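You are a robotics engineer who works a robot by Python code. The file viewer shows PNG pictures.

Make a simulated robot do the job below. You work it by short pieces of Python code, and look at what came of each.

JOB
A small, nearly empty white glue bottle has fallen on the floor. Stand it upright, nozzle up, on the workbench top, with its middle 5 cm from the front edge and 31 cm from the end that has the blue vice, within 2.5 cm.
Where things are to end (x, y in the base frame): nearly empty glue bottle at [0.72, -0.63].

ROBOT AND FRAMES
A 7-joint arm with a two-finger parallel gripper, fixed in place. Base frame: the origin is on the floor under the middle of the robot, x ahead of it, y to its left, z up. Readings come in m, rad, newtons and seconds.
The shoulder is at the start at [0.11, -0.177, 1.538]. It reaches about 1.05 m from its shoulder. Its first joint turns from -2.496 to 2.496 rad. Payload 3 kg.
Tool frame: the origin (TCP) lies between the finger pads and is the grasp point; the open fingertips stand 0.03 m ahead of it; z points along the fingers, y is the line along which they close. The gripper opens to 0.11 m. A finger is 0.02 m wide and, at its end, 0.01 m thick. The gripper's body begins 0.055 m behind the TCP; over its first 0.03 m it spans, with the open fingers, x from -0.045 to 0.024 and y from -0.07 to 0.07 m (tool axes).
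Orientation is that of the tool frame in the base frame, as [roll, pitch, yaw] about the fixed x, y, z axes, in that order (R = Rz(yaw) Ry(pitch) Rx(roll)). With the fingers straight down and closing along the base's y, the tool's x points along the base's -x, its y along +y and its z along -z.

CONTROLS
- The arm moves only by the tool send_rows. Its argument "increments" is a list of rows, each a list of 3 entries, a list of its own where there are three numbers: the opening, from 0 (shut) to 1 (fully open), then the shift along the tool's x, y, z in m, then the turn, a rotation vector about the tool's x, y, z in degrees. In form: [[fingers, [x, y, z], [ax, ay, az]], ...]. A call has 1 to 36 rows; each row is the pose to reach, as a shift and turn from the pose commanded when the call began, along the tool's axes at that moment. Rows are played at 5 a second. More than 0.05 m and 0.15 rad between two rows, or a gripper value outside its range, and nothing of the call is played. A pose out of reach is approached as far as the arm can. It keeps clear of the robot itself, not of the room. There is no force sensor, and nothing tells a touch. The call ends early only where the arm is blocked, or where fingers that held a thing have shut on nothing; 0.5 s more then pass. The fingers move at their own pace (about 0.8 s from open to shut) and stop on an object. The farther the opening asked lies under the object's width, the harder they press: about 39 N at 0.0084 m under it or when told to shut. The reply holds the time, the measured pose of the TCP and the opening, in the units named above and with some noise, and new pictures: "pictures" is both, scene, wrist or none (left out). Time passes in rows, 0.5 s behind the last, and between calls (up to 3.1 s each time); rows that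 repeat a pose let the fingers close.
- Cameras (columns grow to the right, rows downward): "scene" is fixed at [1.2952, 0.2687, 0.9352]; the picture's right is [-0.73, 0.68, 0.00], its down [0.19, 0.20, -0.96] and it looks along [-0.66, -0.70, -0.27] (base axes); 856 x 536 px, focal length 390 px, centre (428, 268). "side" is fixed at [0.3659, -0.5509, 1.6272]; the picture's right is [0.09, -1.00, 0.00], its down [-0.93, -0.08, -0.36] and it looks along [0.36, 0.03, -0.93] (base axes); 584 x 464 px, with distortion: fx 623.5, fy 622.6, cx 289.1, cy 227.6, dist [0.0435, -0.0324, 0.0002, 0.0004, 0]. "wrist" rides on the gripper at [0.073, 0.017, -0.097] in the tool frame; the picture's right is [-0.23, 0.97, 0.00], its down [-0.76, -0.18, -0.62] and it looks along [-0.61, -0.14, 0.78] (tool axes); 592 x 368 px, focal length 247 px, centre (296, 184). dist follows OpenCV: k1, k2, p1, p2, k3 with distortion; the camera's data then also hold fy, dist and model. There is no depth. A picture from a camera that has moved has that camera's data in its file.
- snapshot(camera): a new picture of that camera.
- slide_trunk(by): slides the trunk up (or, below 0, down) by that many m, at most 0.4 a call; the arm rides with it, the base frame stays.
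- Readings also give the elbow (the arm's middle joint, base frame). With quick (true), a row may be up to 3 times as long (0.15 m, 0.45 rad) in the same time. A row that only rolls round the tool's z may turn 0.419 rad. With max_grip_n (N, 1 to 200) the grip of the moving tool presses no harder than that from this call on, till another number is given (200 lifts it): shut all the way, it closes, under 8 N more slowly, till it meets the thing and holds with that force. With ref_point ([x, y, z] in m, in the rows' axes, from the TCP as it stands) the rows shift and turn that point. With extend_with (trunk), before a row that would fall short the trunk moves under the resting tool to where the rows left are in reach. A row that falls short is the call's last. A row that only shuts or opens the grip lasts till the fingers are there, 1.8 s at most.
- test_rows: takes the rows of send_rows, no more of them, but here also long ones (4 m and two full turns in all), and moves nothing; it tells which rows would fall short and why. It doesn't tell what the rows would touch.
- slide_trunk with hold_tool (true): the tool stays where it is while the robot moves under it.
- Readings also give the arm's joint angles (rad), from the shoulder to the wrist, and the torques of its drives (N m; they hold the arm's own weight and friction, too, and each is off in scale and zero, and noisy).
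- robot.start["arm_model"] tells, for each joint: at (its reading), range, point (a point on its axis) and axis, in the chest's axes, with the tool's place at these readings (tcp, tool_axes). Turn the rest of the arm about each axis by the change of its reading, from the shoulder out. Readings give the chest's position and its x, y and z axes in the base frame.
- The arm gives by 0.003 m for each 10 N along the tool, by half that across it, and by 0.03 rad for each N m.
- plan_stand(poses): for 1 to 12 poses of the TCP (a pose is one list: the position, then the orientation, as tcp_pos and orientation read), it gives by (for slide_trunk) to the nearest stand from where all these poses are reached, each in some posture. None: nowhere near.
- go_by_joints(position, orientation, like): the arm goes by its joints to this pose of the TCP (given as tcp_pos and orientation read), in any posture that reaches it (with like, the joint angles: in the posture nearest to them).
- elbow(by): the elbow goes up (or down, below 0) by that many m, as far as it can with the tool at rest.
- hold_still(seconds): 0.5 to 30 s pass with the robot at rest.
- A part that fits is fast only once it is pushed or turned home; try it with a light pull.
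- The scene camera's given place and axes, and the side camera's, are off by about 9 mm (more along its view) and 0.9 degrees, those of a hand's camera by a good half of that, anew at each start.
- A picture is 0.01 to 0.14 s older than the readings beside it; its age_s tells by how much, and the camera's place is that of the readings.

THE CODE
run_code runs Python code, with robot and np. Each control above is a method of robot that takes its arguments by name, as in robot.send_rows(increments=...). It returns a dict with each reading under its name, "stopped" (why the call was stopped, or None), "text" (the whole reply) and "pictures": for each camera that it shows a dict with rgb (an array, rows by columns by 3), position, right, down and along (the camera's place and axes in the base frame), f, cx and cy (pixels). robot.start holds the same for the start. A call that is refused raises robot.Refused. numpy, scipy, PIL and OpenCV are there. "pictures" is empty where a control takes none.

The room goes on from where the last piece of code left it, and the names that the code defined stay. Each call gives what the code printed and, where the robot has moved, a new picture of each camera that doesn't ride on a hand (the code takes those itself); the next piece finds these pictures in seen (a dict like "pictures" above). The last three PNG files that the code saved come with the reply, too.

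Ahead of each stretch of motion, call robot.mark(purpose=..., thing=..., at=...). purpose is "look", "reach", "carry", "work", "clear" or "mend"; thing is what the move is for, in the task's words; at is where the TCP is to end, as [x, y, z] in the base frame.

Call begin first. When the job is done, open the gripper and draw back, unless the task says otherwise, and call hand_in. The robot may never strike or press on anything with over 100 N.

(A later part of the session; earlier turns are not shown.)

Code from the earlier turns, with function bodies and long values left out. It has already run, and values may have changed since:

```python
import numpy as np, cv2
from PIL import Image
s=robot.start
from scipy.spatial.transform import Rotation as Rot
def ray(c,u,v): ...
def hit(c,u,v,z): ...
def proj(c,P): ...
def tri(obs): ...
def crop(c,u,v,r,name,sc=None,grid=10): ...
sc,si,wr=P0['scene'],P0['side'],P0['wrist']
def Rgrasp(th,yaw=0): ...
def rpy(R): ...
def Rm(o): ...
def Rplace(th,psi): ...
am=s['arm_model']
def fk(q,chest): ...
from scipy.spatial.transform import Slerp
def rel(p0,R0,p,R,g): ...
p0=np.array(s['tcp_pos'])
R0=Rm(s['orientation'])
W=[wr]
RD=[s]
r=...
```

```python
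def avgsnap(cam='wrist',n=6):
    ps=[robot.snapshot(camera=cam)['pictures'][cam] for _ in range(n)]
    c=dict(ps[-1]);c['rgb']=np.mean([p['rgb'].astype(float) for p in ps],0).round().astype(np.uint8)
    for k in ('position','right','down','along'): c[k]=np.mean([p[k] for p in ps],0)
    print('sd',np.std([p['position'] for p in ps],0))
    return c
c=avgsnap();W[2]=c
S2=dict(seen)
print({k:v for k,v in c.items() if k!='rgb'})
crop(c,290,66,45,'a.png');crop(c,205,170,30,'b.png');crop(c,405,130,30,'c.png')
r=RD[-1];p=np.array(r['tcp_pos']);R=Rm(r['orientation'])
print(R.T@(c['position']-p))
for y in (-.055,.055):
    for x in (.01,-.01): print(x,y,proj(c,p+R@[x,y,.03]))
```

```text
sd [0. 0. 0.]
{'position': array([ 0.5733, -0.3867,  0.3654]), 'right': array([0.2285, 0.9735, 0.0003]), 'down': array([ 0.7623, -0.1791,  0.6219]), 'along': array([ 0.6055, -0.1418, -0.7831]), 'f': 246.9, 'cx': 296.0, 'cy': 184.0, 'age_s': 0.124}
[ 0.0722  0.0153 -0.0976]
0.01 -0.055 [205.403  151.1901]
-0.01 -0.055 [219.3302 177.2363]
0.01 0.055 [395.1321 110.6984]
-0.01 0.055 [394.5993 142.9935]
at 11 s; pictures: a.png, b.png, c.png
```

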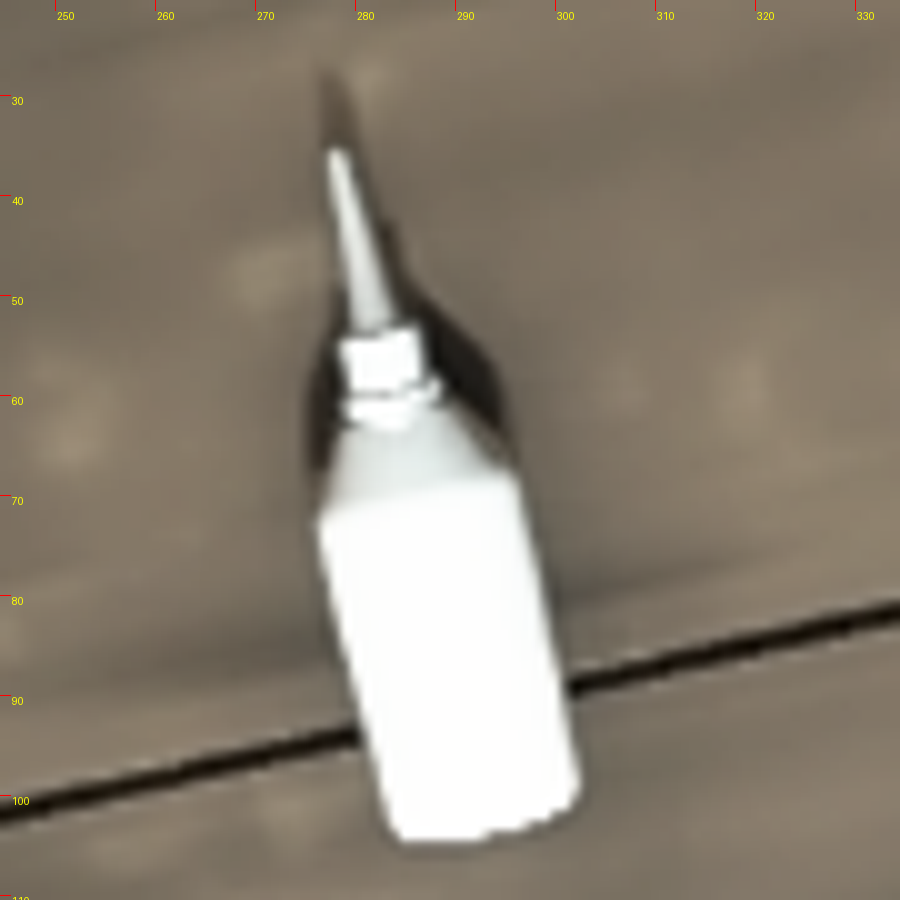

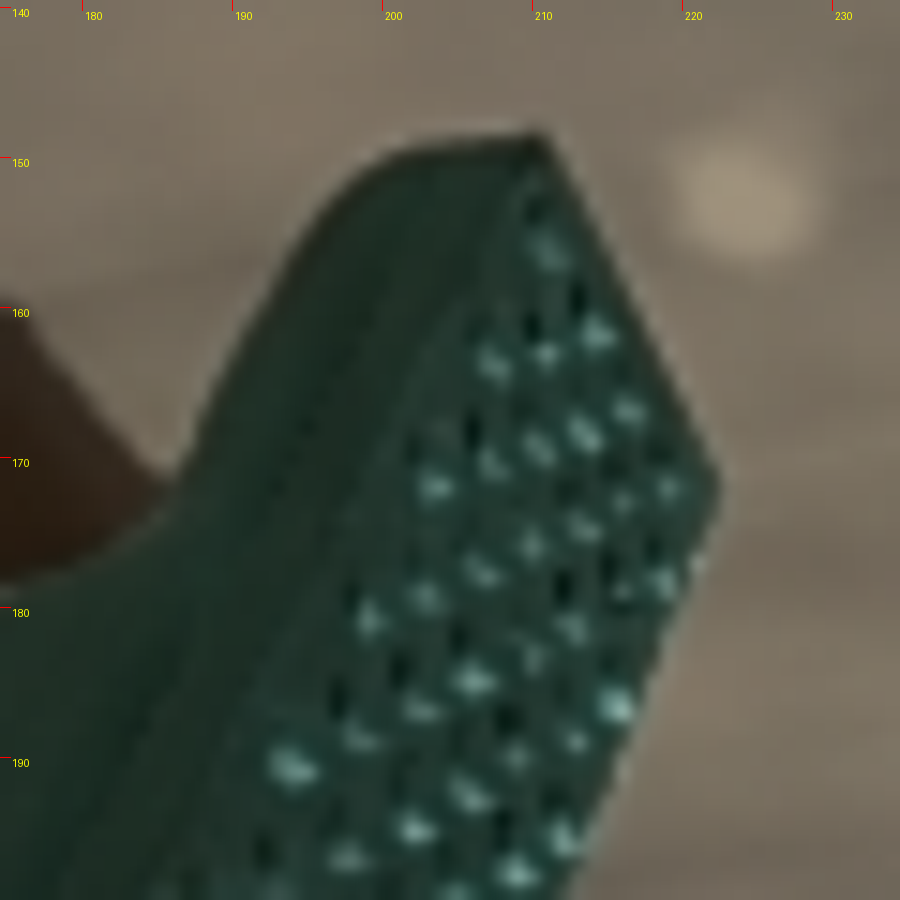

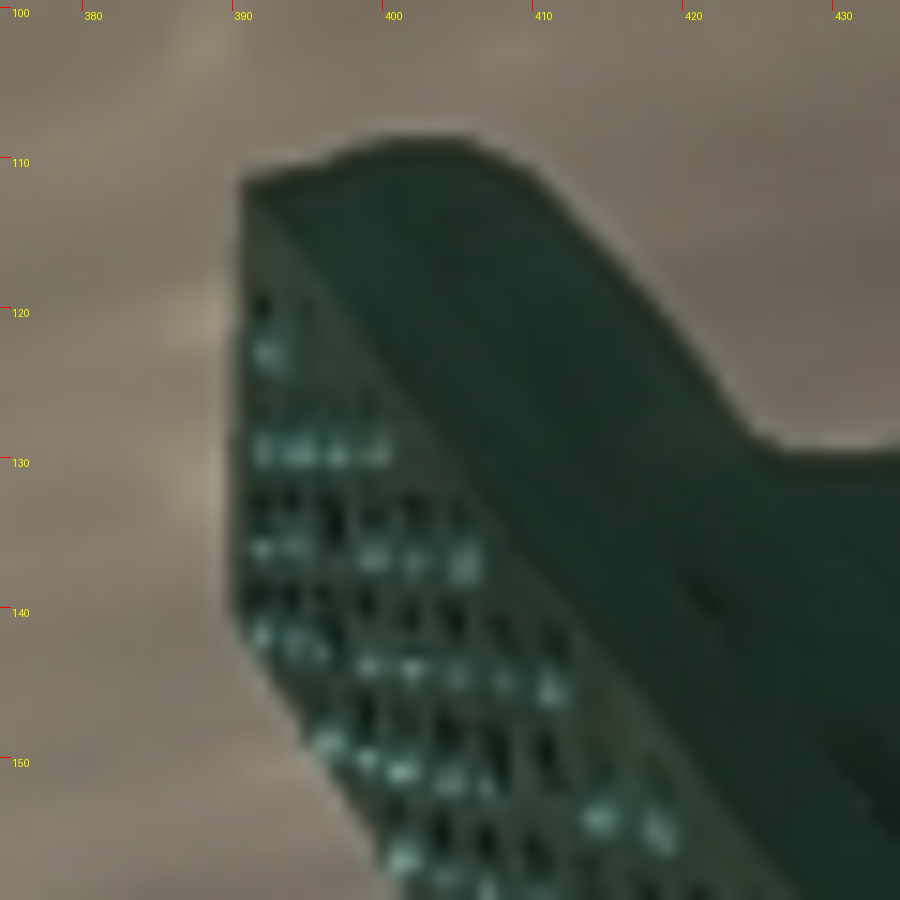

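```python
from scipy.optimize import least_squares
def corr(c,x):
    A=np.c_[c['right'],c['down'],c['along']];U,_,Vt=np.linalg.svd(A);A=U@Vt
    B=A@Rot.from_rotvec(x[3:6]).as_matrix()
    d=dict(c);d['position']=np.array(c['position'])+A@x[:3];d['right'],d['down'],d['along']=B.T;return d
def projN(c,P):
    q=P-c['position'];z=q@c['along'];x=q@c['right']/z;y=q@c['down']/z
    fy=c.get('fy',c['f'])
    if 'dist' in c:
        k1,k2,p1,p2,k3=c['dist'];r2=x*x+y*y;g=1+k1*r2+k2*r2*r2
        x,y=x*g+2*p1*x*y+p2*(r2+2*x*x),y*g+p1*(r2+2*y*y)+2*p2*x*y
    return np.stack([c['cx']+c['f']*x,c['cy']+fy*y],-1)
def ortho(c,z,x0,x1,y0,y1,res):
    X,Y=np.meshgrid(np.arange(x0,x1,res),np.arange(y1,y0,-res))
    uv=projN(c,np.stack([X,Y,np.full_like(X,z)],-1)).astype(np.float32)-0.5
    return cv2.remap(c['rgb'],uv[...,0],uv[...,1],cv2.INTER_CUBIC)
ims=[ortho(c,0,0.55,1.05,-0.6,0.1,0.001) for c in (W[0],W[1],W[2],si)]
Image.fromarray(np.hstack(ims)).save('a.png')
for nm,u,v in (('tip',278.6,35.5),('shL',276.8,72.5),('shR',296.6,68.8),('bL',284.3,104.3),('bR',303.2,100.5)): print(nm,hit(W[2],u,v,0.009))
```

```text
tip [ 0.6136 -0.4183  0.009 ]
shL [ 0.6549 -0.4325  0.009 ]
shR [ 0.6564 -0.4053  0.009 ]
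bL [ 0.6996 -0.4338  0.009 ]
bR [ 0.7004 -0.4057  0.009 ]
at 11 s; pictures: a.png
```

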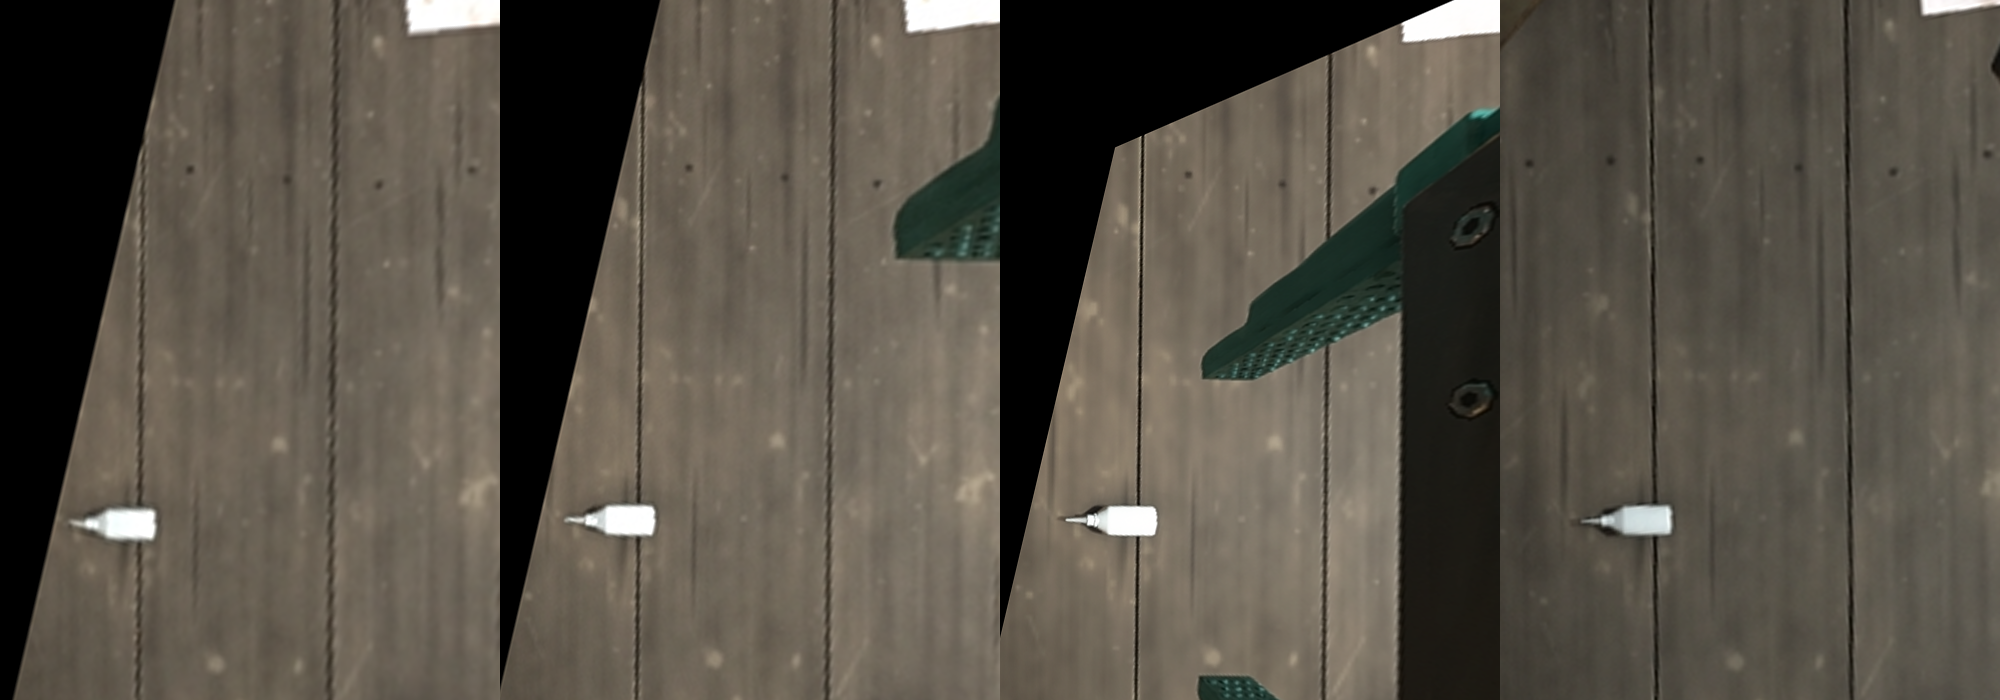

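```python
def hp(im,s1=1.2,s2=10):
    g=im.astype(np.float32).mean(2)+5;return cv2.GaussianBlur(g,(0,0),s1)/cv2.GaussianBlur(g,(0,0),s2)-1
def matchpt(ca,cb,x,y,z=0,res=0.001,h=28,sr=40,s1=2.0):
    A=hp(ortho(ca,z,x-h*res,x+(h+.5)*res,y-(h+.5)*res,y+h*res,res),s1)
    H=h+sr
    B=hp(ortho(cb,z,x-H*res,x+(H+.5)*res,y-(H+.5)*res,y+H*res,res),s1)
    m=cv2.matchTemplate(B,A,cv2.TM_CCOEFF_NORMED);j,i=np.unravel_index(m.argmax(),m.shape)
    if not(0<i<m.shape[1]-1 and 0<j<m.shape[0]-1): return None,0
    di=.5*(m[j,i-1]-m[j,i+1])/(m[j,i-1]-2*m[j,i]+m[j,i+1]);dj=.5*(m[j-1,i]-m[j+1,i])/(m[j-1,i]-2*m[j,i]+m[j+1,i])
    return np.array([x+(i+di-sr)*res,y-(j+dj-sr)*res,z]),m[j,i]
marks=[(189,168),(285,177),(377,184),(277,441),(214,659),(296,661),(175,130),(252,248),(235,380),(123,210),(93,305),(179,380),(376,42),(424,452),(478,488),(208,87),(406,32)]
cams={'w0':W[0],'w1':W[1],'w2':W[2],'side':si,'scene':sc}
obs=[];pts=[]
for k,(i,j) in enumerate(marks):
    x,y=0.55+i*.001,0.1-j*.001;pts.append([x,y]);obs.append(('w1',k,proj(W[1],[x,y,0])))
    out=[]
    for n in ('w0','w2','side','scene'):
        P,q=matchpt(W[1],cams[n],x,y,sr=15 if n[0]=='w' else 45,h=22)
        if P is not None and q>0.7:
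            obs.append((n,k,proj(cams[n],P)));out.append((n,np.round((P[:2]-[x,y])*1000,1).tolist(),round(float(q),2)))
    print(k,out)
```

```text
0 [('w0', [1.2, -1.9], 0.98), ('w2', [-0.6, -6.8], 0.97), ('side', [11.1, 7.7], 0.97)]
1 [('w0', [1.8, -2.3], 0.99), ('w2', [-2.6, -6.7], 0.99), ('side', [13.8, 9.8], 0.99)]
2 [('w0', [2.3, -1.5], 0.95), ('side', [16.6, 11.9], 0.97)]
3 [('w0', [2.0, -3.3], 0.99), ('w2', [-2.7, -1.8], 0.99), ('side', [18.4, 3.4], 0.99)]
4 [('w0', [1.6, -4.9], 0.99), ('side', [21.0, -2.5], 0.99), ('scene', [-1.6, 32.8], 0.99)]
5 [('w0', [1.6, -5.3], 0.92), ('w2', [-3.2, 1.6], 0.95), ('side', [22.7, -1.1], 0.96), ('scene', [-0.6, 34.1], 0.98)]
6 [('w0', [2.5, -2.7], 0.72), ('side', [10.0, 7.9], 0.96)]
7 [('w0', [1.5, -2.1], 0.95), ('w2', [-2.2, -5.0], 0.91), ('side', [14.1, 7.0], 0.97)]
8 [('w0', [1.4, -3.3], 0.95), ('side', [16.0, 3.8], 0.95)]
9 [('w0', [11.9, -10.6], 0.97), ('w2', [-10.1, 4.4], 0.97), ('scene', [6.8, 7.9], 1.0)]
10 [('w0', [11.9, -13.7], 0.99), ('w2', [-9.0, 8.0], 0.99), ('side', [25.7, -40.5], 0.73)]
11 [('w0', [1.1, -3.1], 0.97), ('side', [14.6, 2.7], 0.97)]
12 [('w0', [1.6, -1.4], 0.86), ('side', [13.2, 15.1], 0.88)]
13 [('w0', [2.9, -3.6], 0.95), ('side', [22.6, 6.0], 0.95)]
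14 [('w0', [2.4, -3.7], 0.94), ('side', [24.1, 6.5], 0.94)]
15 [('w0', [1.1, -1.3], 0.95), ('side', [10.0, 10.1], 0.95)]
16 [('w0', [1.7, -1.5], 0.99), ('side', [15.1, 17.2], 0.99)]
at 11 s; pictures: none, as the robot has not moved
```

```python
obs=[o for o in obs if o[1] not in (9,10)]
# nominal wrist camera in tool frame
Ts=[];As=[]
for c,r in zip(W,RD):
    R=Rm(r['orientation']);Ts.append(R.T@(c['position']-r['tcp_pos']));As.append(R.T@np.c_[c['right'],c['down'],c['along']])
print(np.array(Ts));A=np.mean(As,0);print(A.T)
ctool=dict(position=np.array([0.073,0.017,-0.097]),right=A[:,0],down=A[:,1],along=A[:,2],f=246.9,cx=296.,cy=184.)
fing=[((1,-1),(211,148.7)),((-1,-1),(223.3,172.3)),((1,1),(391,112)),((-1,1),(390.3,141.5))]
def fit(obs,pts,cams,verbose=True):
    wn=[n for n in cams if n[0]=='w'];nw=len(wn)
    def unpack(x):
        cc={}
        for i,n in enumerate(wn): cc[n]=corr(corr(cams[n],x[:6]),x[21+6*i:27+6*i])
        cc['side']=corr(cams['side'],x[6:12]);cc['scene']=corr(cams['scene'],x[12:18])
        return cc,x[21+6*nw:].reshape(-1,2)
    def res(x):
        cc,P=unpack(x);e=[]
        for n,k,uv in obs: e+=list((proj(cc[n],[P[k,0],P[k,1],0])-uv)/0.3)
        ct=corr(ctool,x[:6])
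        for (a,b),uv in fing: e+=list((proj(ct,[a*(0.01+x[18]),b*(0.055+x[19]),0.03+x[20]])-uv)/0.5)
        e+=list(x[:3]/0.004)+list(x[3:6]/0.007)+list(x[6:9]/0.008)+list(x[9:12]/0.012)+list(x[12:15]/0.008)+list(x[15:18]/0.012)+list(x[18:21]/[0.001,0.0006,0.0007])
        for i in range(nw): e+=list(x[21+6*i:24+6*i]/0.0008)+list(x[24+6*i:27+6*i]/0.0015)
        return np.array(e)
    x0=np.r_[np.zeros(21+6*nw),np.ravel(pts)]
    o=least_squares(res,x0,loss='soft_l1',f_scale=2,x_scale=0.005)
    x=o.x
    if verbose: print('cost',o.cost,len(o.fun),'\nwrist',x[:6],'\nside',x[6:12],'\nscene',x[12:18],'\nfing',x[18:21],'\n',x[21:21+6*nw].reshape(-1,6))
    return x,unpack(x)[0]
X,CC=fit(obs,pts,cams)
for nm,u,v in (('tip',278.6,35.5),('shL',276.8,72.5),('shR',296.6,68.8),('bL',284.3,104.3),('bR',303.2,100.5)): print(nm,hit(CC['w2'],u,v,0.009))
print(tri([(CC['scene'],444.6,478.7),(CC['side'],248,357.6),(CC['w2'],278.6,35.5)]))
print(tri([(CC['scene'],423.5,495.7),(CC['side'],251,324),(CC['w2'],293.7,102.4)]))
print('cork',tri([(CC['side'],403.5,299),(CC['scene'],398,169.5)]),tri([(CC['side'],403.5,299),(CC['w0'],37,49)]))
for z in (0.86,0.87,0.88):print(z,'front corner',hit(CC['scene'],244,193.5,z),hit(CC['scene'],586,171,z),'side edge',hit(CC['side'],339,116,z),hit(CC['side'],317.5,463,z),hit(CC['side'],560,5,z))
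```

```text
[[ 0.0721  0.0164 -0.0958]
 [ 0.0728  0.0171 -0.0974]
 [ 0.0722  0.0153 -0.0976]]
[[-0.2262  0.9741  0.0003]
 [-0.7622 -0.1768 -0.6228]
 [-0.6065 -0.1411  0.7825]]
cost 12.717524095053339 151 
wrist [-0.0037  0.0038 -0.0091 -0.0027  0.0092 -0.0065] 
side [-0.0048  0.0015  0.0091 -0.0093  0.0033  0.0078] 
scene [-0.0049 -0.0027  0.0027  0.0083 -0.0108  0.0133] 
fing [-0.0003  0.0004 -0.0002] 
 [[ 0.0001 -0.0002 -0.0001  0.001   0.0004  0.0006]
 [-0.0004  0.0002  0.0002 -0.0007 -0.001  -0.0002]
 [ 0.0003  0.0003 -0.0005 -0.0004  0.001  -0.0003]]
tip [ 0.6131 -0.4204  0.009 ]
shL [ 0.6557 -0.4345  0.009 ]
shR [ 0.657  -0.4065  0.009 ]
bL [ 0.7018 -0.4354  0.009 ]
bR [ 0.7024 -0.4064  0.009 ]
(array([ 0.614 , -0.4207,  0.0129]), [0.0006, 0.001, 0.0015])
(array([ 0.7014, -0.42  ,  0.0121]), [0.0001, 0.0007, 0.0008])
cork (array([ 0.5582, -0.6635,  0.914 ]), [0.0006, 0.0006]) (array([ 0.5638, -0.6674,  0.8819]), [0.0026, 0.0026])
0.86 front corner [ 0.9353 -0.8603  0.86  ] [-1.1548 -0.9193  0.86  ] side edge [ 0.8274 -0.578   0.86  ] [ 0.3736 -0.5779  0.86  ] [ 1.0427 -0.895   0.86  ]
0.87 front corner [ 0.9821 -0.7147  0.87  ] [-0.8368 -0.766   0.87  ] side edge [ 0.8214 -0.5776  0.87  ] [ 0.3735 -0.5775  0.87  ] [ 1.0338 -0.8904  0.87  ]
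0.88 front corner [ 1.029 -0.569  0.88 ] [-0.5189 -0.6126  0.88  ] side edge [ 0.8153 -0.5772  0.88  ] [ 0.3734 -0.577   0.88  ] [ 1.0249 -0.8858  0.88  ]
at 11 s; pictures: none, as the robot has not moved
```

```python
def ease(t): return t*t*(3-2*t)
def pose(r): return np.array(r['tcp_pos']),Rm(r['orientation'])
def bez(P,t):
    P=[np.array(p,float) for p in P]
    while len(P)>1: P=[a+(b-a)*t for a,b in zip(P,P[1:])]
    return P[0]
def rows_to(p0,R0,ctrl,R1,g0,g1,n):
    sl=Slerp([0,1],Rot.from_matrix([R0,R1]))
    return [rel(p0,R0,bez([p0]+list(ctrl),ease(i/n)),sl(ease(i/n)).as_matrix(),g0+(g1-g0)*min(1,i/n*1.3)) for i in range(1,n+1)]
TH=20
Rg=Rgrasp(TH,-0.2);pg=np.array([0.6664,-0.4206,0.0342])
pre=pg-0.05*Rg[:,2]
p0,R0=pose(RD[-1]);p0=np.array([0.6457,-0.4032,0.2678])
rows=rows_to(p0,R0,[pg-0.11*Rg[:,2]+[0.008,0,0],pre],Rg,1,0.55,10)
t=robot.test_rows(increments=rows+[rel(p0,R0,pg,Rg,.55)]);print(t['text'])
if t['text'].startswith('every'):
    robot.mark(purpose="reach",thing="nearly empty glue bottle",at=pg.round(3).tolist())
    r=robot.send_rows(increments=rows);print(r['text']);RD.append(r);print(pre,rpy(Rg))
    c=avgsnap();W.append(c)
    Image.fromarray(c['rgb']).resize((1184,736),Image.LANCZOS).save('w.png')
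```

```text
every row is in reach
t: 13.9
tcp_pos: [0.6494, -0.4203, 0.0823]
orientation: [-3.137, 0.346, -3.138]
grip_width: 0.061
joint angles: [-0.086, 0.147, 0.44, 0.271, 0.869, -0.445, -0.297]
joint torques: [0.13, 12.0, 7.45, 2.91, -0.06, 0.25, -0.1]
elbow: [0.358, -0.3591, 0.3229]
joints allow a turn about the tool's z of: [3.316, -2.618]
trunk travel left (down, up): [-0.045, 0.845]
chest position: [0.0002, -0.0009, 0.6533]
chest axes: [[1.0, 0.0, -0.0015], [0.0, 1.0, 0.0021], [0.0015, -0.0021, 1.0]]
[ 0.6493 -0.4205  0.0812] [3.141592653589793, 0.3490658503988662, 3.1381019950858047]
sd [0. 0. 0.]
at 14 s; pictures: scene, side, w.png
```

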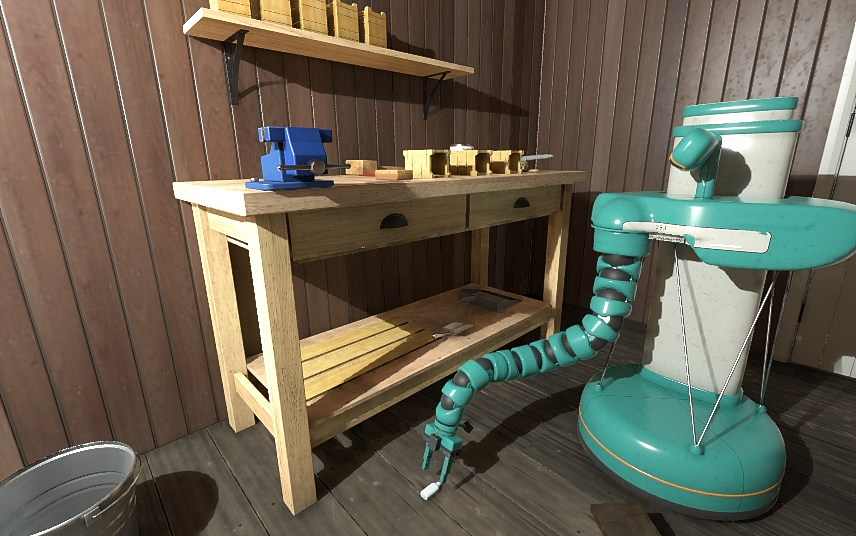

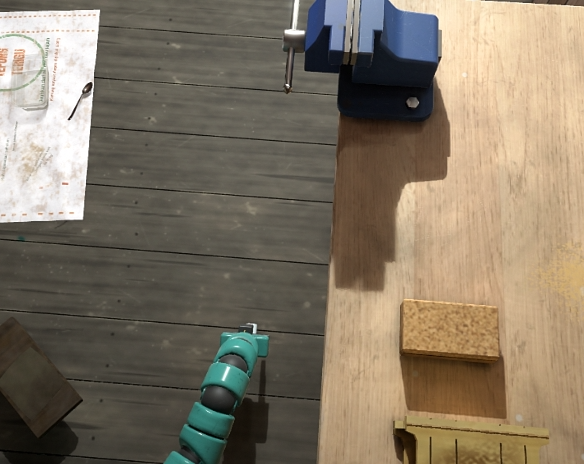

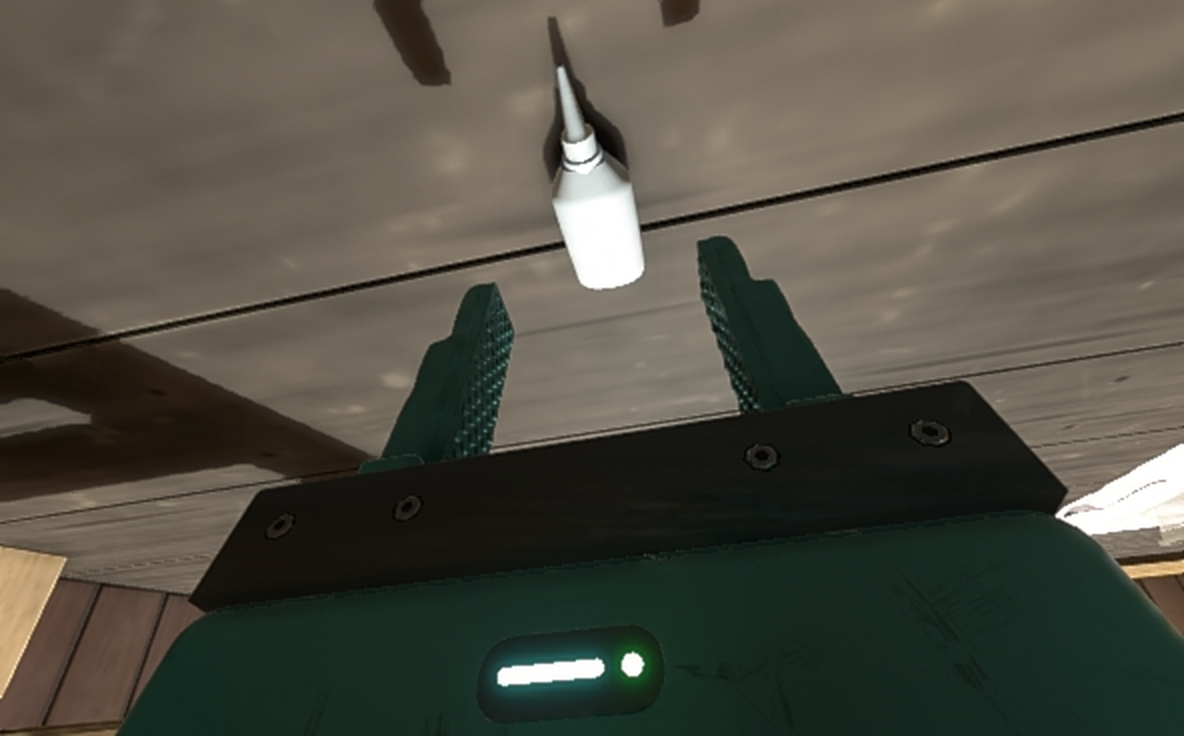

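```python
c3=corr(W[3],X[:6]);crop(c3,298,88,62,'a.png')
ims=[ortho(c,0,0.58,0.9,-0.6,-0.25,0.0005) for c in (CC['w2'],c3)]
Image.fromarray(np.hstack(ims)).save('b.png')
print('tip',tri([(CC['scene'],444.6,478.7),(CC['w2'],278.6,35.5),(c3,280.3,33.5)]),tri([(CC['w2'],278.6,35.5),(c3,280.3,33.5)]))
print('shL',tri([(CC['w2'],276.8,72.5),(c3,276.5,101.5)]),'shR',tri([(CC['w2'],296.6,68.8),(c3,316,92)]))
for x,y in ((0.827,-0.341),(0.635,-0.465),(0.73,-0.28),(0.686,-0.495),(0.62,-0.43)):
    print(x,y,matchpt(CC['w2'],c3,x,y,sr=8,h=15))
```

```text
tip (array([ 0.6127, -0.4205,  0.0112]), [0.0018, 0.0003, 0.0016]) (array([ 0.6132, -0.42  ,  0.008 ]), [0.0005, 0.0005])
shL (array([ 0.655 , -0.4338,  0.0123]), [0.0003, 0.0003]) shR (array([ 0.6569, -0.4058,  0.0092]), [0.0007, 0.0007])
0.827 -0.341 (None, 0)
0.635 -0.465 (array([ 0.6335, -0.4641,  0.    ]), np.float32(0.9895861))
0.73 -0.28 (array([ 0.7278, -0.2796,  0.    ]), np.float32(0.9882332))
0.686 -0.495 (array([ 0.6836, -0.4977,  0.    ]), np.float32(0.97252715))
0.62 -0.43 (array([ 0.6226, -0.429 ,  0.    ]), np.float32(0.88547784))
at 14 s; pictures: a.png, b.png
```

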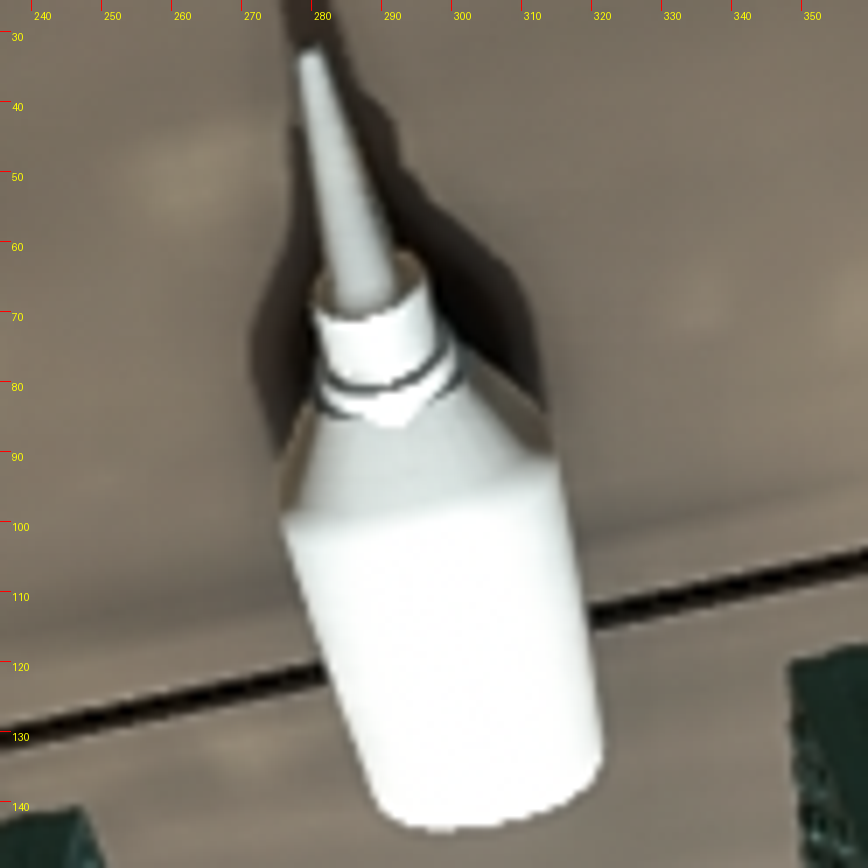

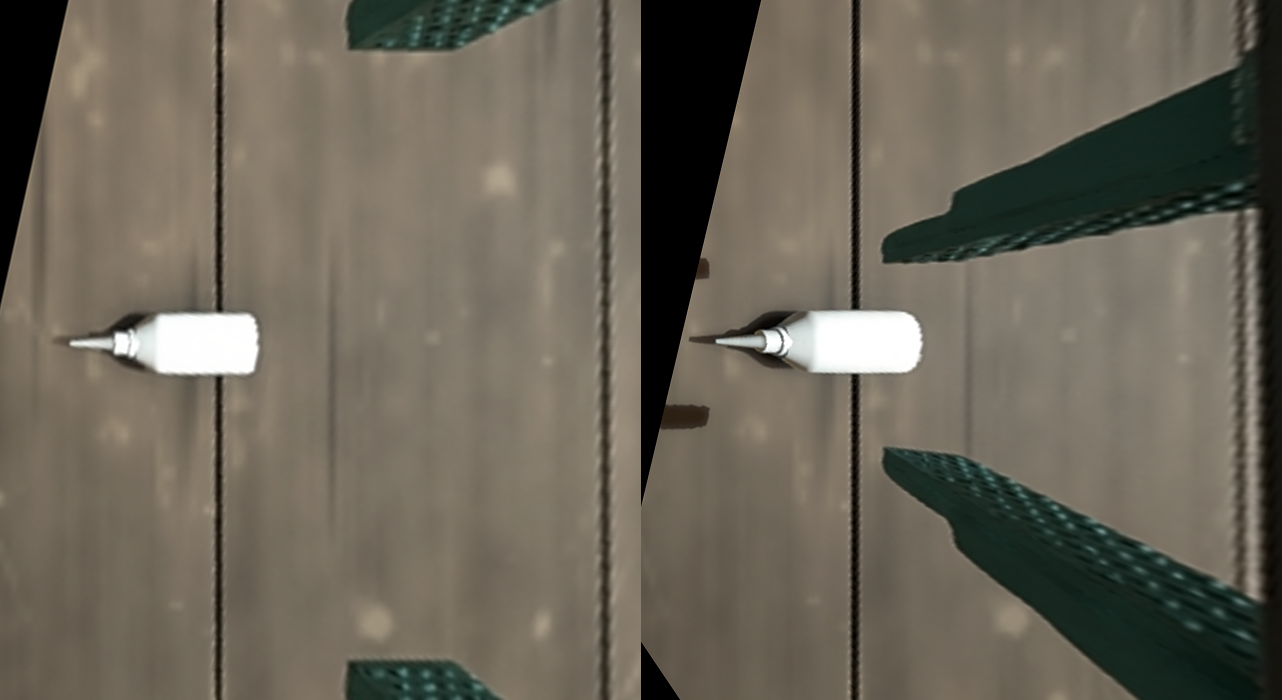

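```python
p1,R1=pose(RD[-1]);print('tcp from cam',W[3]['position']-R1@[0.0725,0.0165,-0.097])
robot.mark(purpose="reach",thing="nearly empty glue bottle",at=[0.666,-0.42,0.034])
d=np.array([0.0005,0.0002,0.0508])
rows=[[0.55-0.1*ease(i/5),(d*ease(i/5)).tolist(),[0,0,0]] for i in range(1,6)]+[[0.45,d.tolist(),[0,0,0]],[0.0,d.tolist(),[0,0,0]]]
r=robot.send_rows(increments=rows,max_grip_n=8);print(r['text']);RD.append(r)
c=avgsnap(n=3);W.append(c)
Image.fromarray(c['rgb']).resize((1184,736),Image.LANCZOS).save('w.png')
crop(robot.snapshot(camera='scene')['pictures']['scene'],436,475,40,'a.png')
```

```text
tcp from cam [ 0.6477 -0.4198  0.0803]
t: 17.2
tcp_pos: [0.6643, -0.4209, 0.0337]
orientation: [3.139, 0.35, -3.141]
grip_width: 0.0278
joint angles: [-0.126, 0.19, 0.382, 0.182, 0.78, -0.386, -0.461]
joint torques: [0.6, 12.86, 6.91, 2.79, 0.16, 0.12, -0.13]
elbow: [0.3899, -0.3411, 0.3104]
joints allow a turn about the tool's z of: [4.363, -2.443]
trunk travel left (down, up): [-0.045, 0.845]
chest position: [0.0002, -0.0008, 0.6533]
chest axes: [[1.0, 0.0, -0.0016], [0.0, 1.0, 0.002], [0.0016, -0.002, 1.0]]
sd [0. 0. 0.]
at 17 s; pictures: scene, side, w.png, a.png
```

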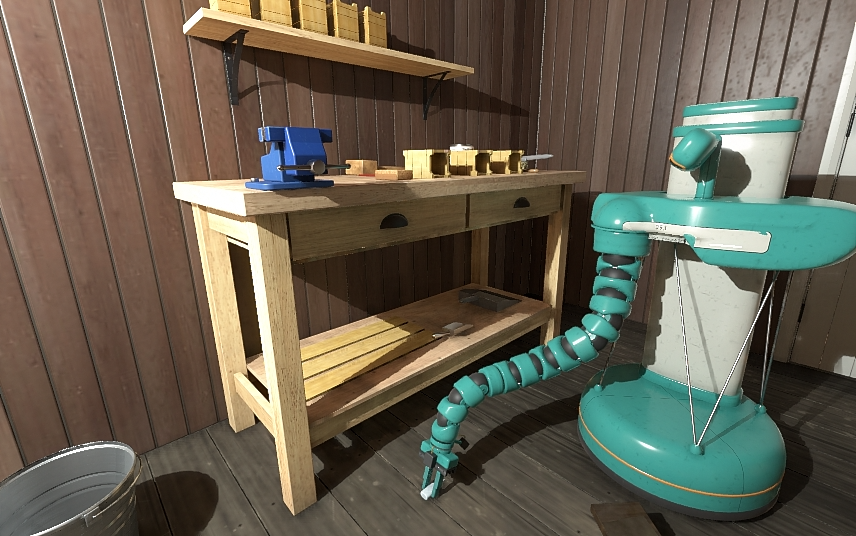

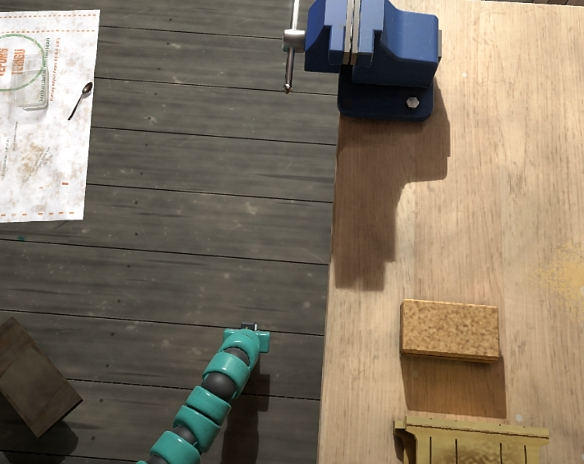

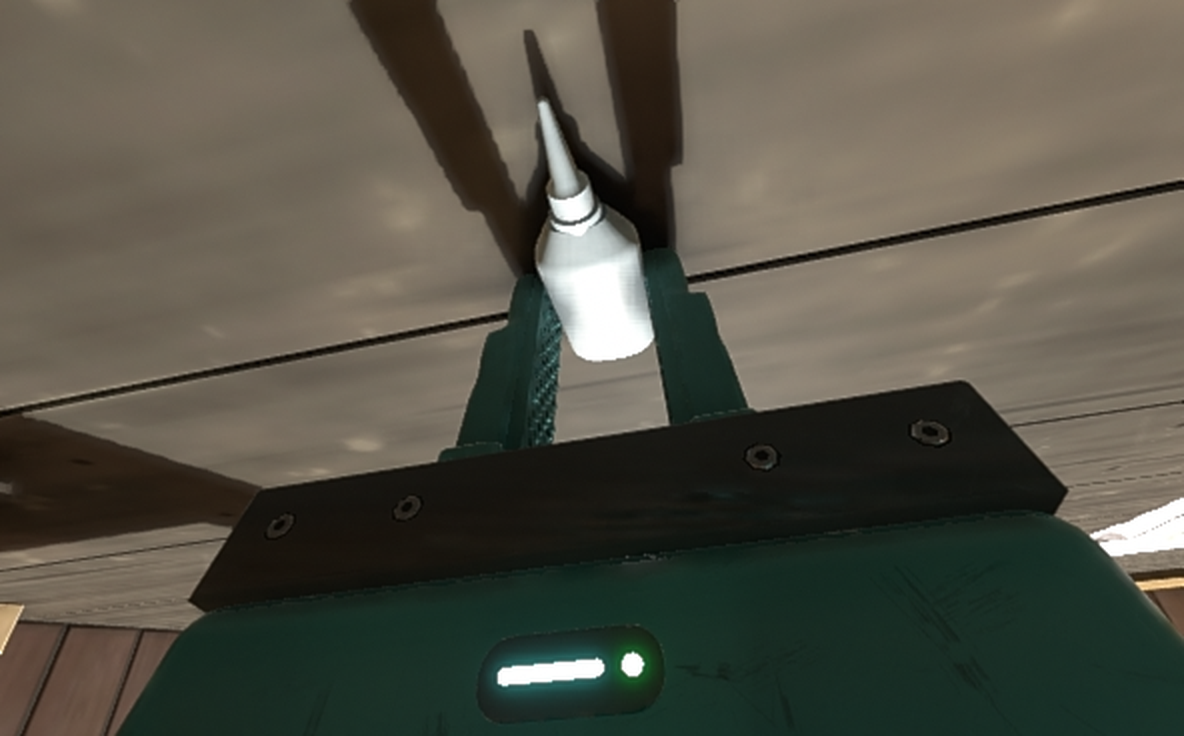

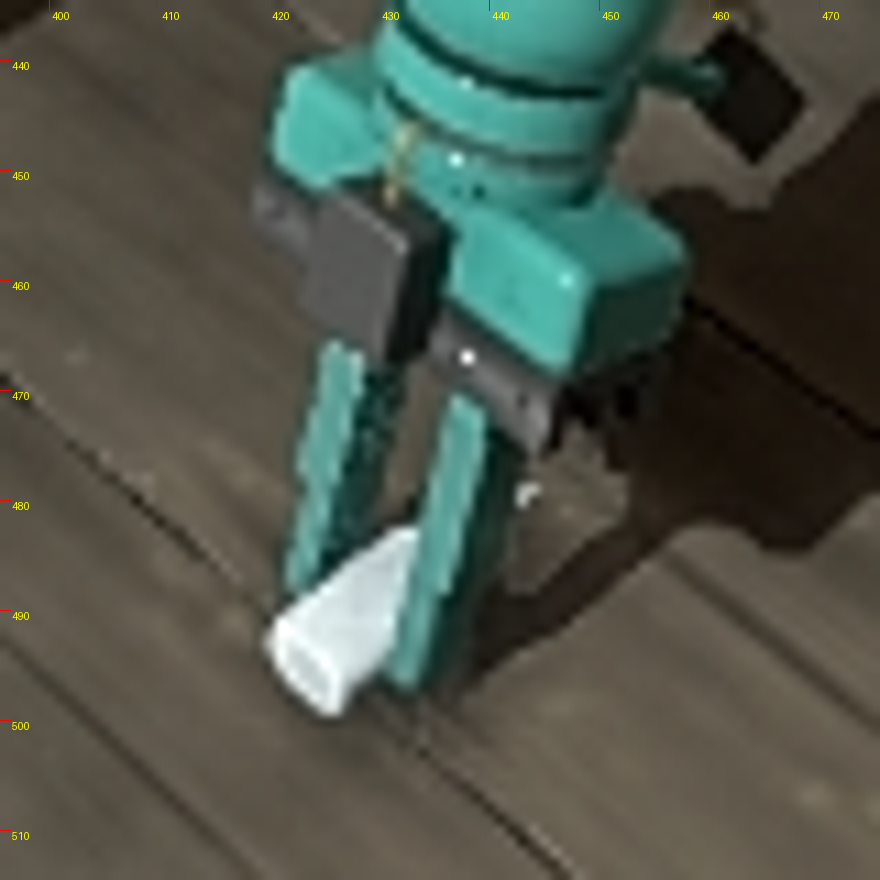

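```python
pG,RG=pose(RD[-1]);print('tcp from cam',W[4]['position']-RG@[0.0725,0.0165,-0.097])
pc=np.array([0.6652,-0.4204,0.0337]);Rc=Rgrasp(20,0)
def lift_rows(pe,Re,n):
    sl=Slerp([0,1],Rot.from_matrix([Rc,Re]));rows=[];ps=[]
    def trap(t,a=0.2):
        t=min(max(t,0),1);v=1/(1-a)
        return v*t*t/(2*a) if t<a else (1-v*(1-t)**2/(2*a) if t>1-a else v*(t-a/2))
    for i in range(1,n+1):
        t=i/n;p=bez([pc,pc+[-0.01,0,0.15],pe],trap(t,0.12));R=sl(trap((t-0.14)/0.86,0.15)).as_matrix()
        rows.append(rel(pc,Rc,p,R,0));ps.append((p,R))
    return rows,ps
hull=np.array([[x,y,z] for x in(-.045,.03) for y in (-.08,.08) for z in(-.055,-.11)]+[[.1,.04,-.08],[.1,0,-.08],[.1,.04,-.12],[.1,0,-.12],[.06,0,0],[-.025,.015,.045],[-.025,-.015,.045]])
for ze in (0.41,0.56):
  for psi in (-65,-75,-85):
    rows,ps=lift_rows(np.array([0.675,-0.45,ze]),Rplace(20,psi),26)
    H=np.array([p+hull@R.T for p,R in ps])
    pe,Re=ps[-1]
    more=[rel(pc,Rc,[0.714,-0.607,ze-0.02],Re,0),rel(pc,Rc,[0.714,-0.607,ze-0.05],Re,0)]
    print(ze,psi,H.reshape(-1,3).min(0),H.reshape(-1,3).max(0),robot.test_rows(increments=rows+more)['text'])
```

```text
tcp from cam [ 0.6645 -0.4186  0.0343]
0.41 -65 [ 0.5281 -0.5014  0.0021] [ 0.7493 -0.2982  0.545 ] every row is in reach
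0.41 -75 [ 0.5283 -0.5014  0.0021] [ 0.7557 -0.297   0.545 ] every row is in reach
0.41 -85 [ 0.5284 -0.5015  0.0021] [ 0.7655 -0.2961  0.545 ] every row is in reach
0.56 -65 [ 0.5281 -0.5014  0.0021] [ 0.7493 -0.2982  0.695 ] every row is in reach
0.56 -75 [ 0.5283 -0.5014  0.0021] [ 0.7557 -0.297   0.695 ] every row is in reach
0.56 -85 [ 0.5284 -0.5015  0.0021] [ 0.7655 -0.2961  0.695 ] every row is in reach
at 17 s; pictures: scene, side
```

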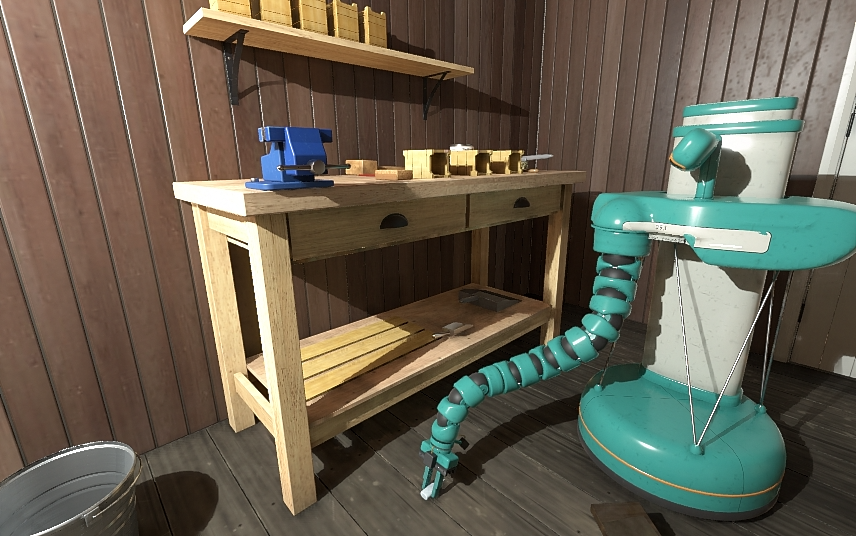

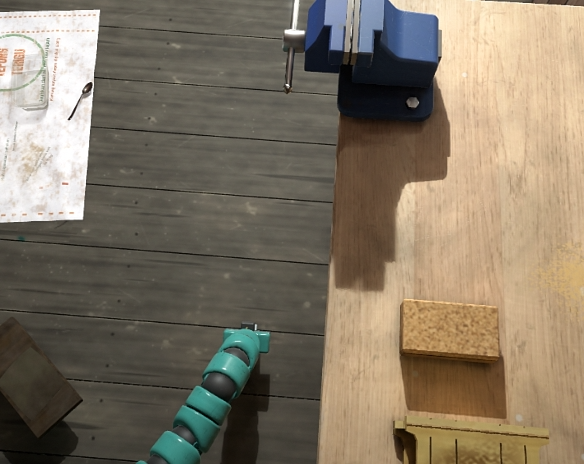

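```python
rng=np.array(am['range']);chest=np.array(RD[-1]['chest position'])
def ik(p,R,q0,chest,w=0.01):
    def f(q):
        pp,RR,_=fk(q,chest);return np.r_[pp-p,0.3*Rot.from_matrix(RR@R.T).as_rotvec(),w*(q-q0)]
    o=least_squares(f,np.clip(q0,rng[:,0]+1e-4,rng[:,1]-1e-4),bounds=(rng[:,0],rng[:,1]),max_nfev=60);return o.x,np.linalg.norm(o.fun[:6])
for ze in (0.41,0.56):
    rows,ps=lift_rows(np.array([0.675,-0.45,ze]),Rplace(20,-75),26)
    Re=ps[-1][1];ps=ps+[(np.array([0.695,-0.53,ze]),Re),(np.array([0.714,-0.607,ze-0.02]),Re),(np.array([0.714,-0.607,ze-0.05]),Re)]
    q=np.array(RD[-1]['joint angles'])
    for i,(p,R) in enumerate(ps):
        q,e=ik(p,R,q,chest)
        if i%4==0 or i>24: print(ze,i,q.round(2),round(e,4),fk(q,chest)[2][3:6].round(2).tolist())
    for i in (8,16,25,28):
        E=[]
        for k in range(25):
            qq,e=ik(*ps[i],np.random.uniform(rng[:,0],rng[:,1]),chest,1e-4)
            if e<1e-3:E.append(fk(qq,chest)[2][3])
        print('  elbow range',i,len(E),np.min(E,0),np.max(E,0))
```

```text
0.41 0 [ 0.2   0.25  0.16  0.18  0.4  -0.39 -0.48] 0.0068 [[0.42, -0.36, 0.34], [0.48, -0.38, 0.34], [0.59, -0.42, 0.22]]
0.41 4 [ 0.25  0.21  0.14  0.31  0.34 -0.52 -0.36] 0.0 [[0.4, -0.36, 0.31], [0.46, -0.38, 0.33], [0.6, -0.42, 0.26]]
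0.41 8 [ 0.07  0.22  0.23  0.35  0.23 -0.63 -0.53] 0.0 [[0.42, -0.34, 0.33], [0.48, -0.35, 0.36], [0.63, -0.39, 0.33]]
0.41 12 [-0.21  0.22  0.37  0.35  0.15 -0.68 -0.84] 0.0001 [[0.44, -0.31, 0.36], [0.5, -0.3, 0.39], [0.65, -0.34, 0.38]]
0.41 16 [-0.47  0.2   0.52  0.33  0.09 -0.68 -1.19] 0.0001 [[0.45, -0.27, 0.39], [0.5, -0.26, 0.42], [0.66, -0.3, 0.41]]
0.41 20 [-0.6   0.16  0.63  0.35  0.04 -0.68 -1.56] 0.0001 [[0.44, -0.27, 0.41], [0.49, -0.24, 0.44], [0.65, -0.28, 0.45]]
0.41 24 [-0.54  0.15  0.63  0.41 -0.11 -0.68 -1.94] 0.0014 [[0.43, -0.29, 0.4], [0.47, -0.26, 0.43], [0.63, -0.27, 0.47]]
0.41 25 [-0.54  0.15  0.63  0.41 -0.11 -0.68 -1.95] 0.0012 [[0.43, -0.29, 0.4], [0.47, -0.26, 0.43], [0.63, -0.27, 0.48]]
0.41 26 [-0.52  0.23  0.58  0.29 -0.26 -0.52 -2.07] 0.0004 [[0.45, -0.27, 0.43], [0.51, -0.27, 0.46], [0.65, -0.35, 0.48]]
0.41 27 [-0.07  0.36  0.23  0.19 -0.82 -0.4  -2.06] 0.0029 [[0.5, -0.29, 0.45], [0.56, -0.31, 0.47], [0.66, -0.43, 0.46]]
0.41 28 [ 0.06  0.36  0.11  0.16 -0.99 -0.39 -1.92] 0.0023 [[0.5, -0.29, 0.44], [0.56, -0.31, 0.45], [0.66, -0.43, 0.43]]
  elbow range 8 18 [ 0.4185 -0.364   0.3219] [ 0.5041 -0.2479  0.4859]
  elbow range 16 19 [ 0.4486 -0.3376  0.3574] [ 0.5259 -0.1868  0.558 ]
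  elbow range 25 15 [ 0.427  -0.3634  0.3577] [ 0.4965 -0.1612  0.6281]
  elbow range 28 5 [ 0.5015 -0.2945  0.4581] [ 0.5015 -0.2945  0.4581]
0.56 0 [ 0.2   0.25  0.16  0.18  0.4  -0.39 -0.48] 0.0068 [[0.42, -0.36, 0.34], [0.48, -0.38, 0.34], [0.59, -0.42, 0.22]]
0.56 4 [ 0.25  0.21  0.14  0.31  0.34 -0.52 -0.35] 0.0 [[0.4, -0.36, 0.31], [0.46, -0.38, 0.33], [0.6, -0.42, 0.27]]
0.56 8 [ 0.07  0.22  0.23  0.37  0.25 -0.65 -0.52] 0.0 [[0.42, -0.34, 0.33], [0.47, -0.35, 0.36], [0.63, -0.39, 0.34]]
0.56 12 [-0.33  0.22  0.51  0.33  0.37 -0.68 -0.81] 0.0001 [[0.44, -0.31, 0.4], [0.5, -0.31, 0.43], [0.65, -0.34, 0.42]]
0.56 16 [-0.59  0.23  0.63  0.3   0.16 -0.68 -1.29] 0.0017 [[0.46, -0.26, 0.45], [0.51, -0.25, 0.48], [0.66, -0.3, 0.48]]
0.56 20 [-0.65  0.27  0.63  0.32 -0.19 -0.68 -1.86] 0.0058 [[0.47, -0.23, 0.46], [0.51, -0.22, 0.51], [0.66, -0.28, 0.55]]
0.56 24 [-0.62  0.3   0.63  0.37 -0.34 -0.67 -2.37] 0.0 [[0.47, -0.24, 0.48], [0.5, -0.22, 0.53], [0.63, -0.27, 0.62]]
0.56 25 [-0.62  0.3   0.63  0.37 -0.35 -0.66 -2.39] 0.0 [[0.47, -0.24, 0.49], [0.5, -0.22, 0.54], [0.63, -0.27, 0.63]]
0.56 26 [-0.49  0.4   0.5   0.27 -0.58 -0.52 -2.45] 0.0005 [[0.49, -0.24, 0.53], [0.54, -0.25, 0.57], [0.65, -0.35, 0.63]]
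0.56 27 [-0.06  0.46  0.22  0.19 -0.85 -0.44 -2.33] 0.0017 [[0.51, -0.29, 0.56], [0.56, -0.31, 0.59], [0.66, -0.43, 0.61]]
0.56 28 [-0.06  0.43  0.23  0.2  -0.82 -0.44 -2.31] 0.0 [[0.51, -0.29, 0.53], [0.56, -0.31, 0.56], [0.67, -0.43, 0.58]]
  elbow range 8 16 [ 0.4191 -0.3734  0.3191] [ 0.5061 -0.2515  0.5035]
  elbow range 16 12 [ 0.4518 -0.344   0.3859] [ 0.5159 -0.204   0.619 ]
  elbow range 25 15 [ 0.4338 -0.3539  0.4663] [ 0.5192 -0.1308  0.7377]
  elbow range 28 19 [ 0.4526 -0.4131  0.5096] [ 0.5099 -0.2884  0.6031]
at 17 s; pictures: none, as the robot has not moved
```

```python
print('vice handle',tri([(CC['side'],288,91),(CC['scene'],349,166)]))
PSI=-68
Re=Rplace(20,PSI);pe=np.array([0.66,-0.47,0.56])
rows,ps=lift_rows(pe,Re,26)
t=robot.test_rows(increments=rows+[rel(pc,Rc,[0.711,-0.608,0.54],Re,0),rel(pc,Rc,[0.711,-0.608,0.51],Re,0)]);print(t['text'])
if t['text'].startswith('every'):
    robot.mark(purpose="carry",thing="nearly empty glue bottle",at=[0.711,-0.608,0.916])
    r=robot.send_rows(increments=rows);print(r['text']);RD.append(r);print(pe,rpy(Re))
    c=avgsnap(n=3);W.append(c)
    Image.fromarray(c['rgb']).resize((1184,736),Image.LANCZOS).save('w.png')
```

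```text
vice handle (array([ 0.8187, -0.5081,  0.9284]), [0.0012, 0.0012])
every row is in reach
t: 26.5
tcp_pos: [0.6582, -0.4689, 0.5601]
orientation: [3.141, -1.224, -1.186]
grip_width: 0.0278
joint angles: [0.374, 0.283, -0.421, 0.457, -1.56, -0.464, -2.892]
joint torques: [0.08, 15.81, -1.32, 0.44, -0.71, 0.77, -0.18]
elbow: [0.475, -0.1488, 0.4847]
joints allow a turn about the tool's z of: [5.76, -0.175]
trunk travel left (down, up): [-0.045, 0.845]
chest position: [0.0004, -0.0005, 0.6528]
chest axes: [[1.0, 0.0, -0.0018], [0.0, 1.0, 0.0016], [0.0018, -0.0016, 1.0]]
[ 0.66 -0.47  0.56] [-3.1415926535897927, -1.2217304763960306, -1.1868238913561444]
sd [0. 0. 0.]
at 26 s; pictures: scene, side, w.png
```

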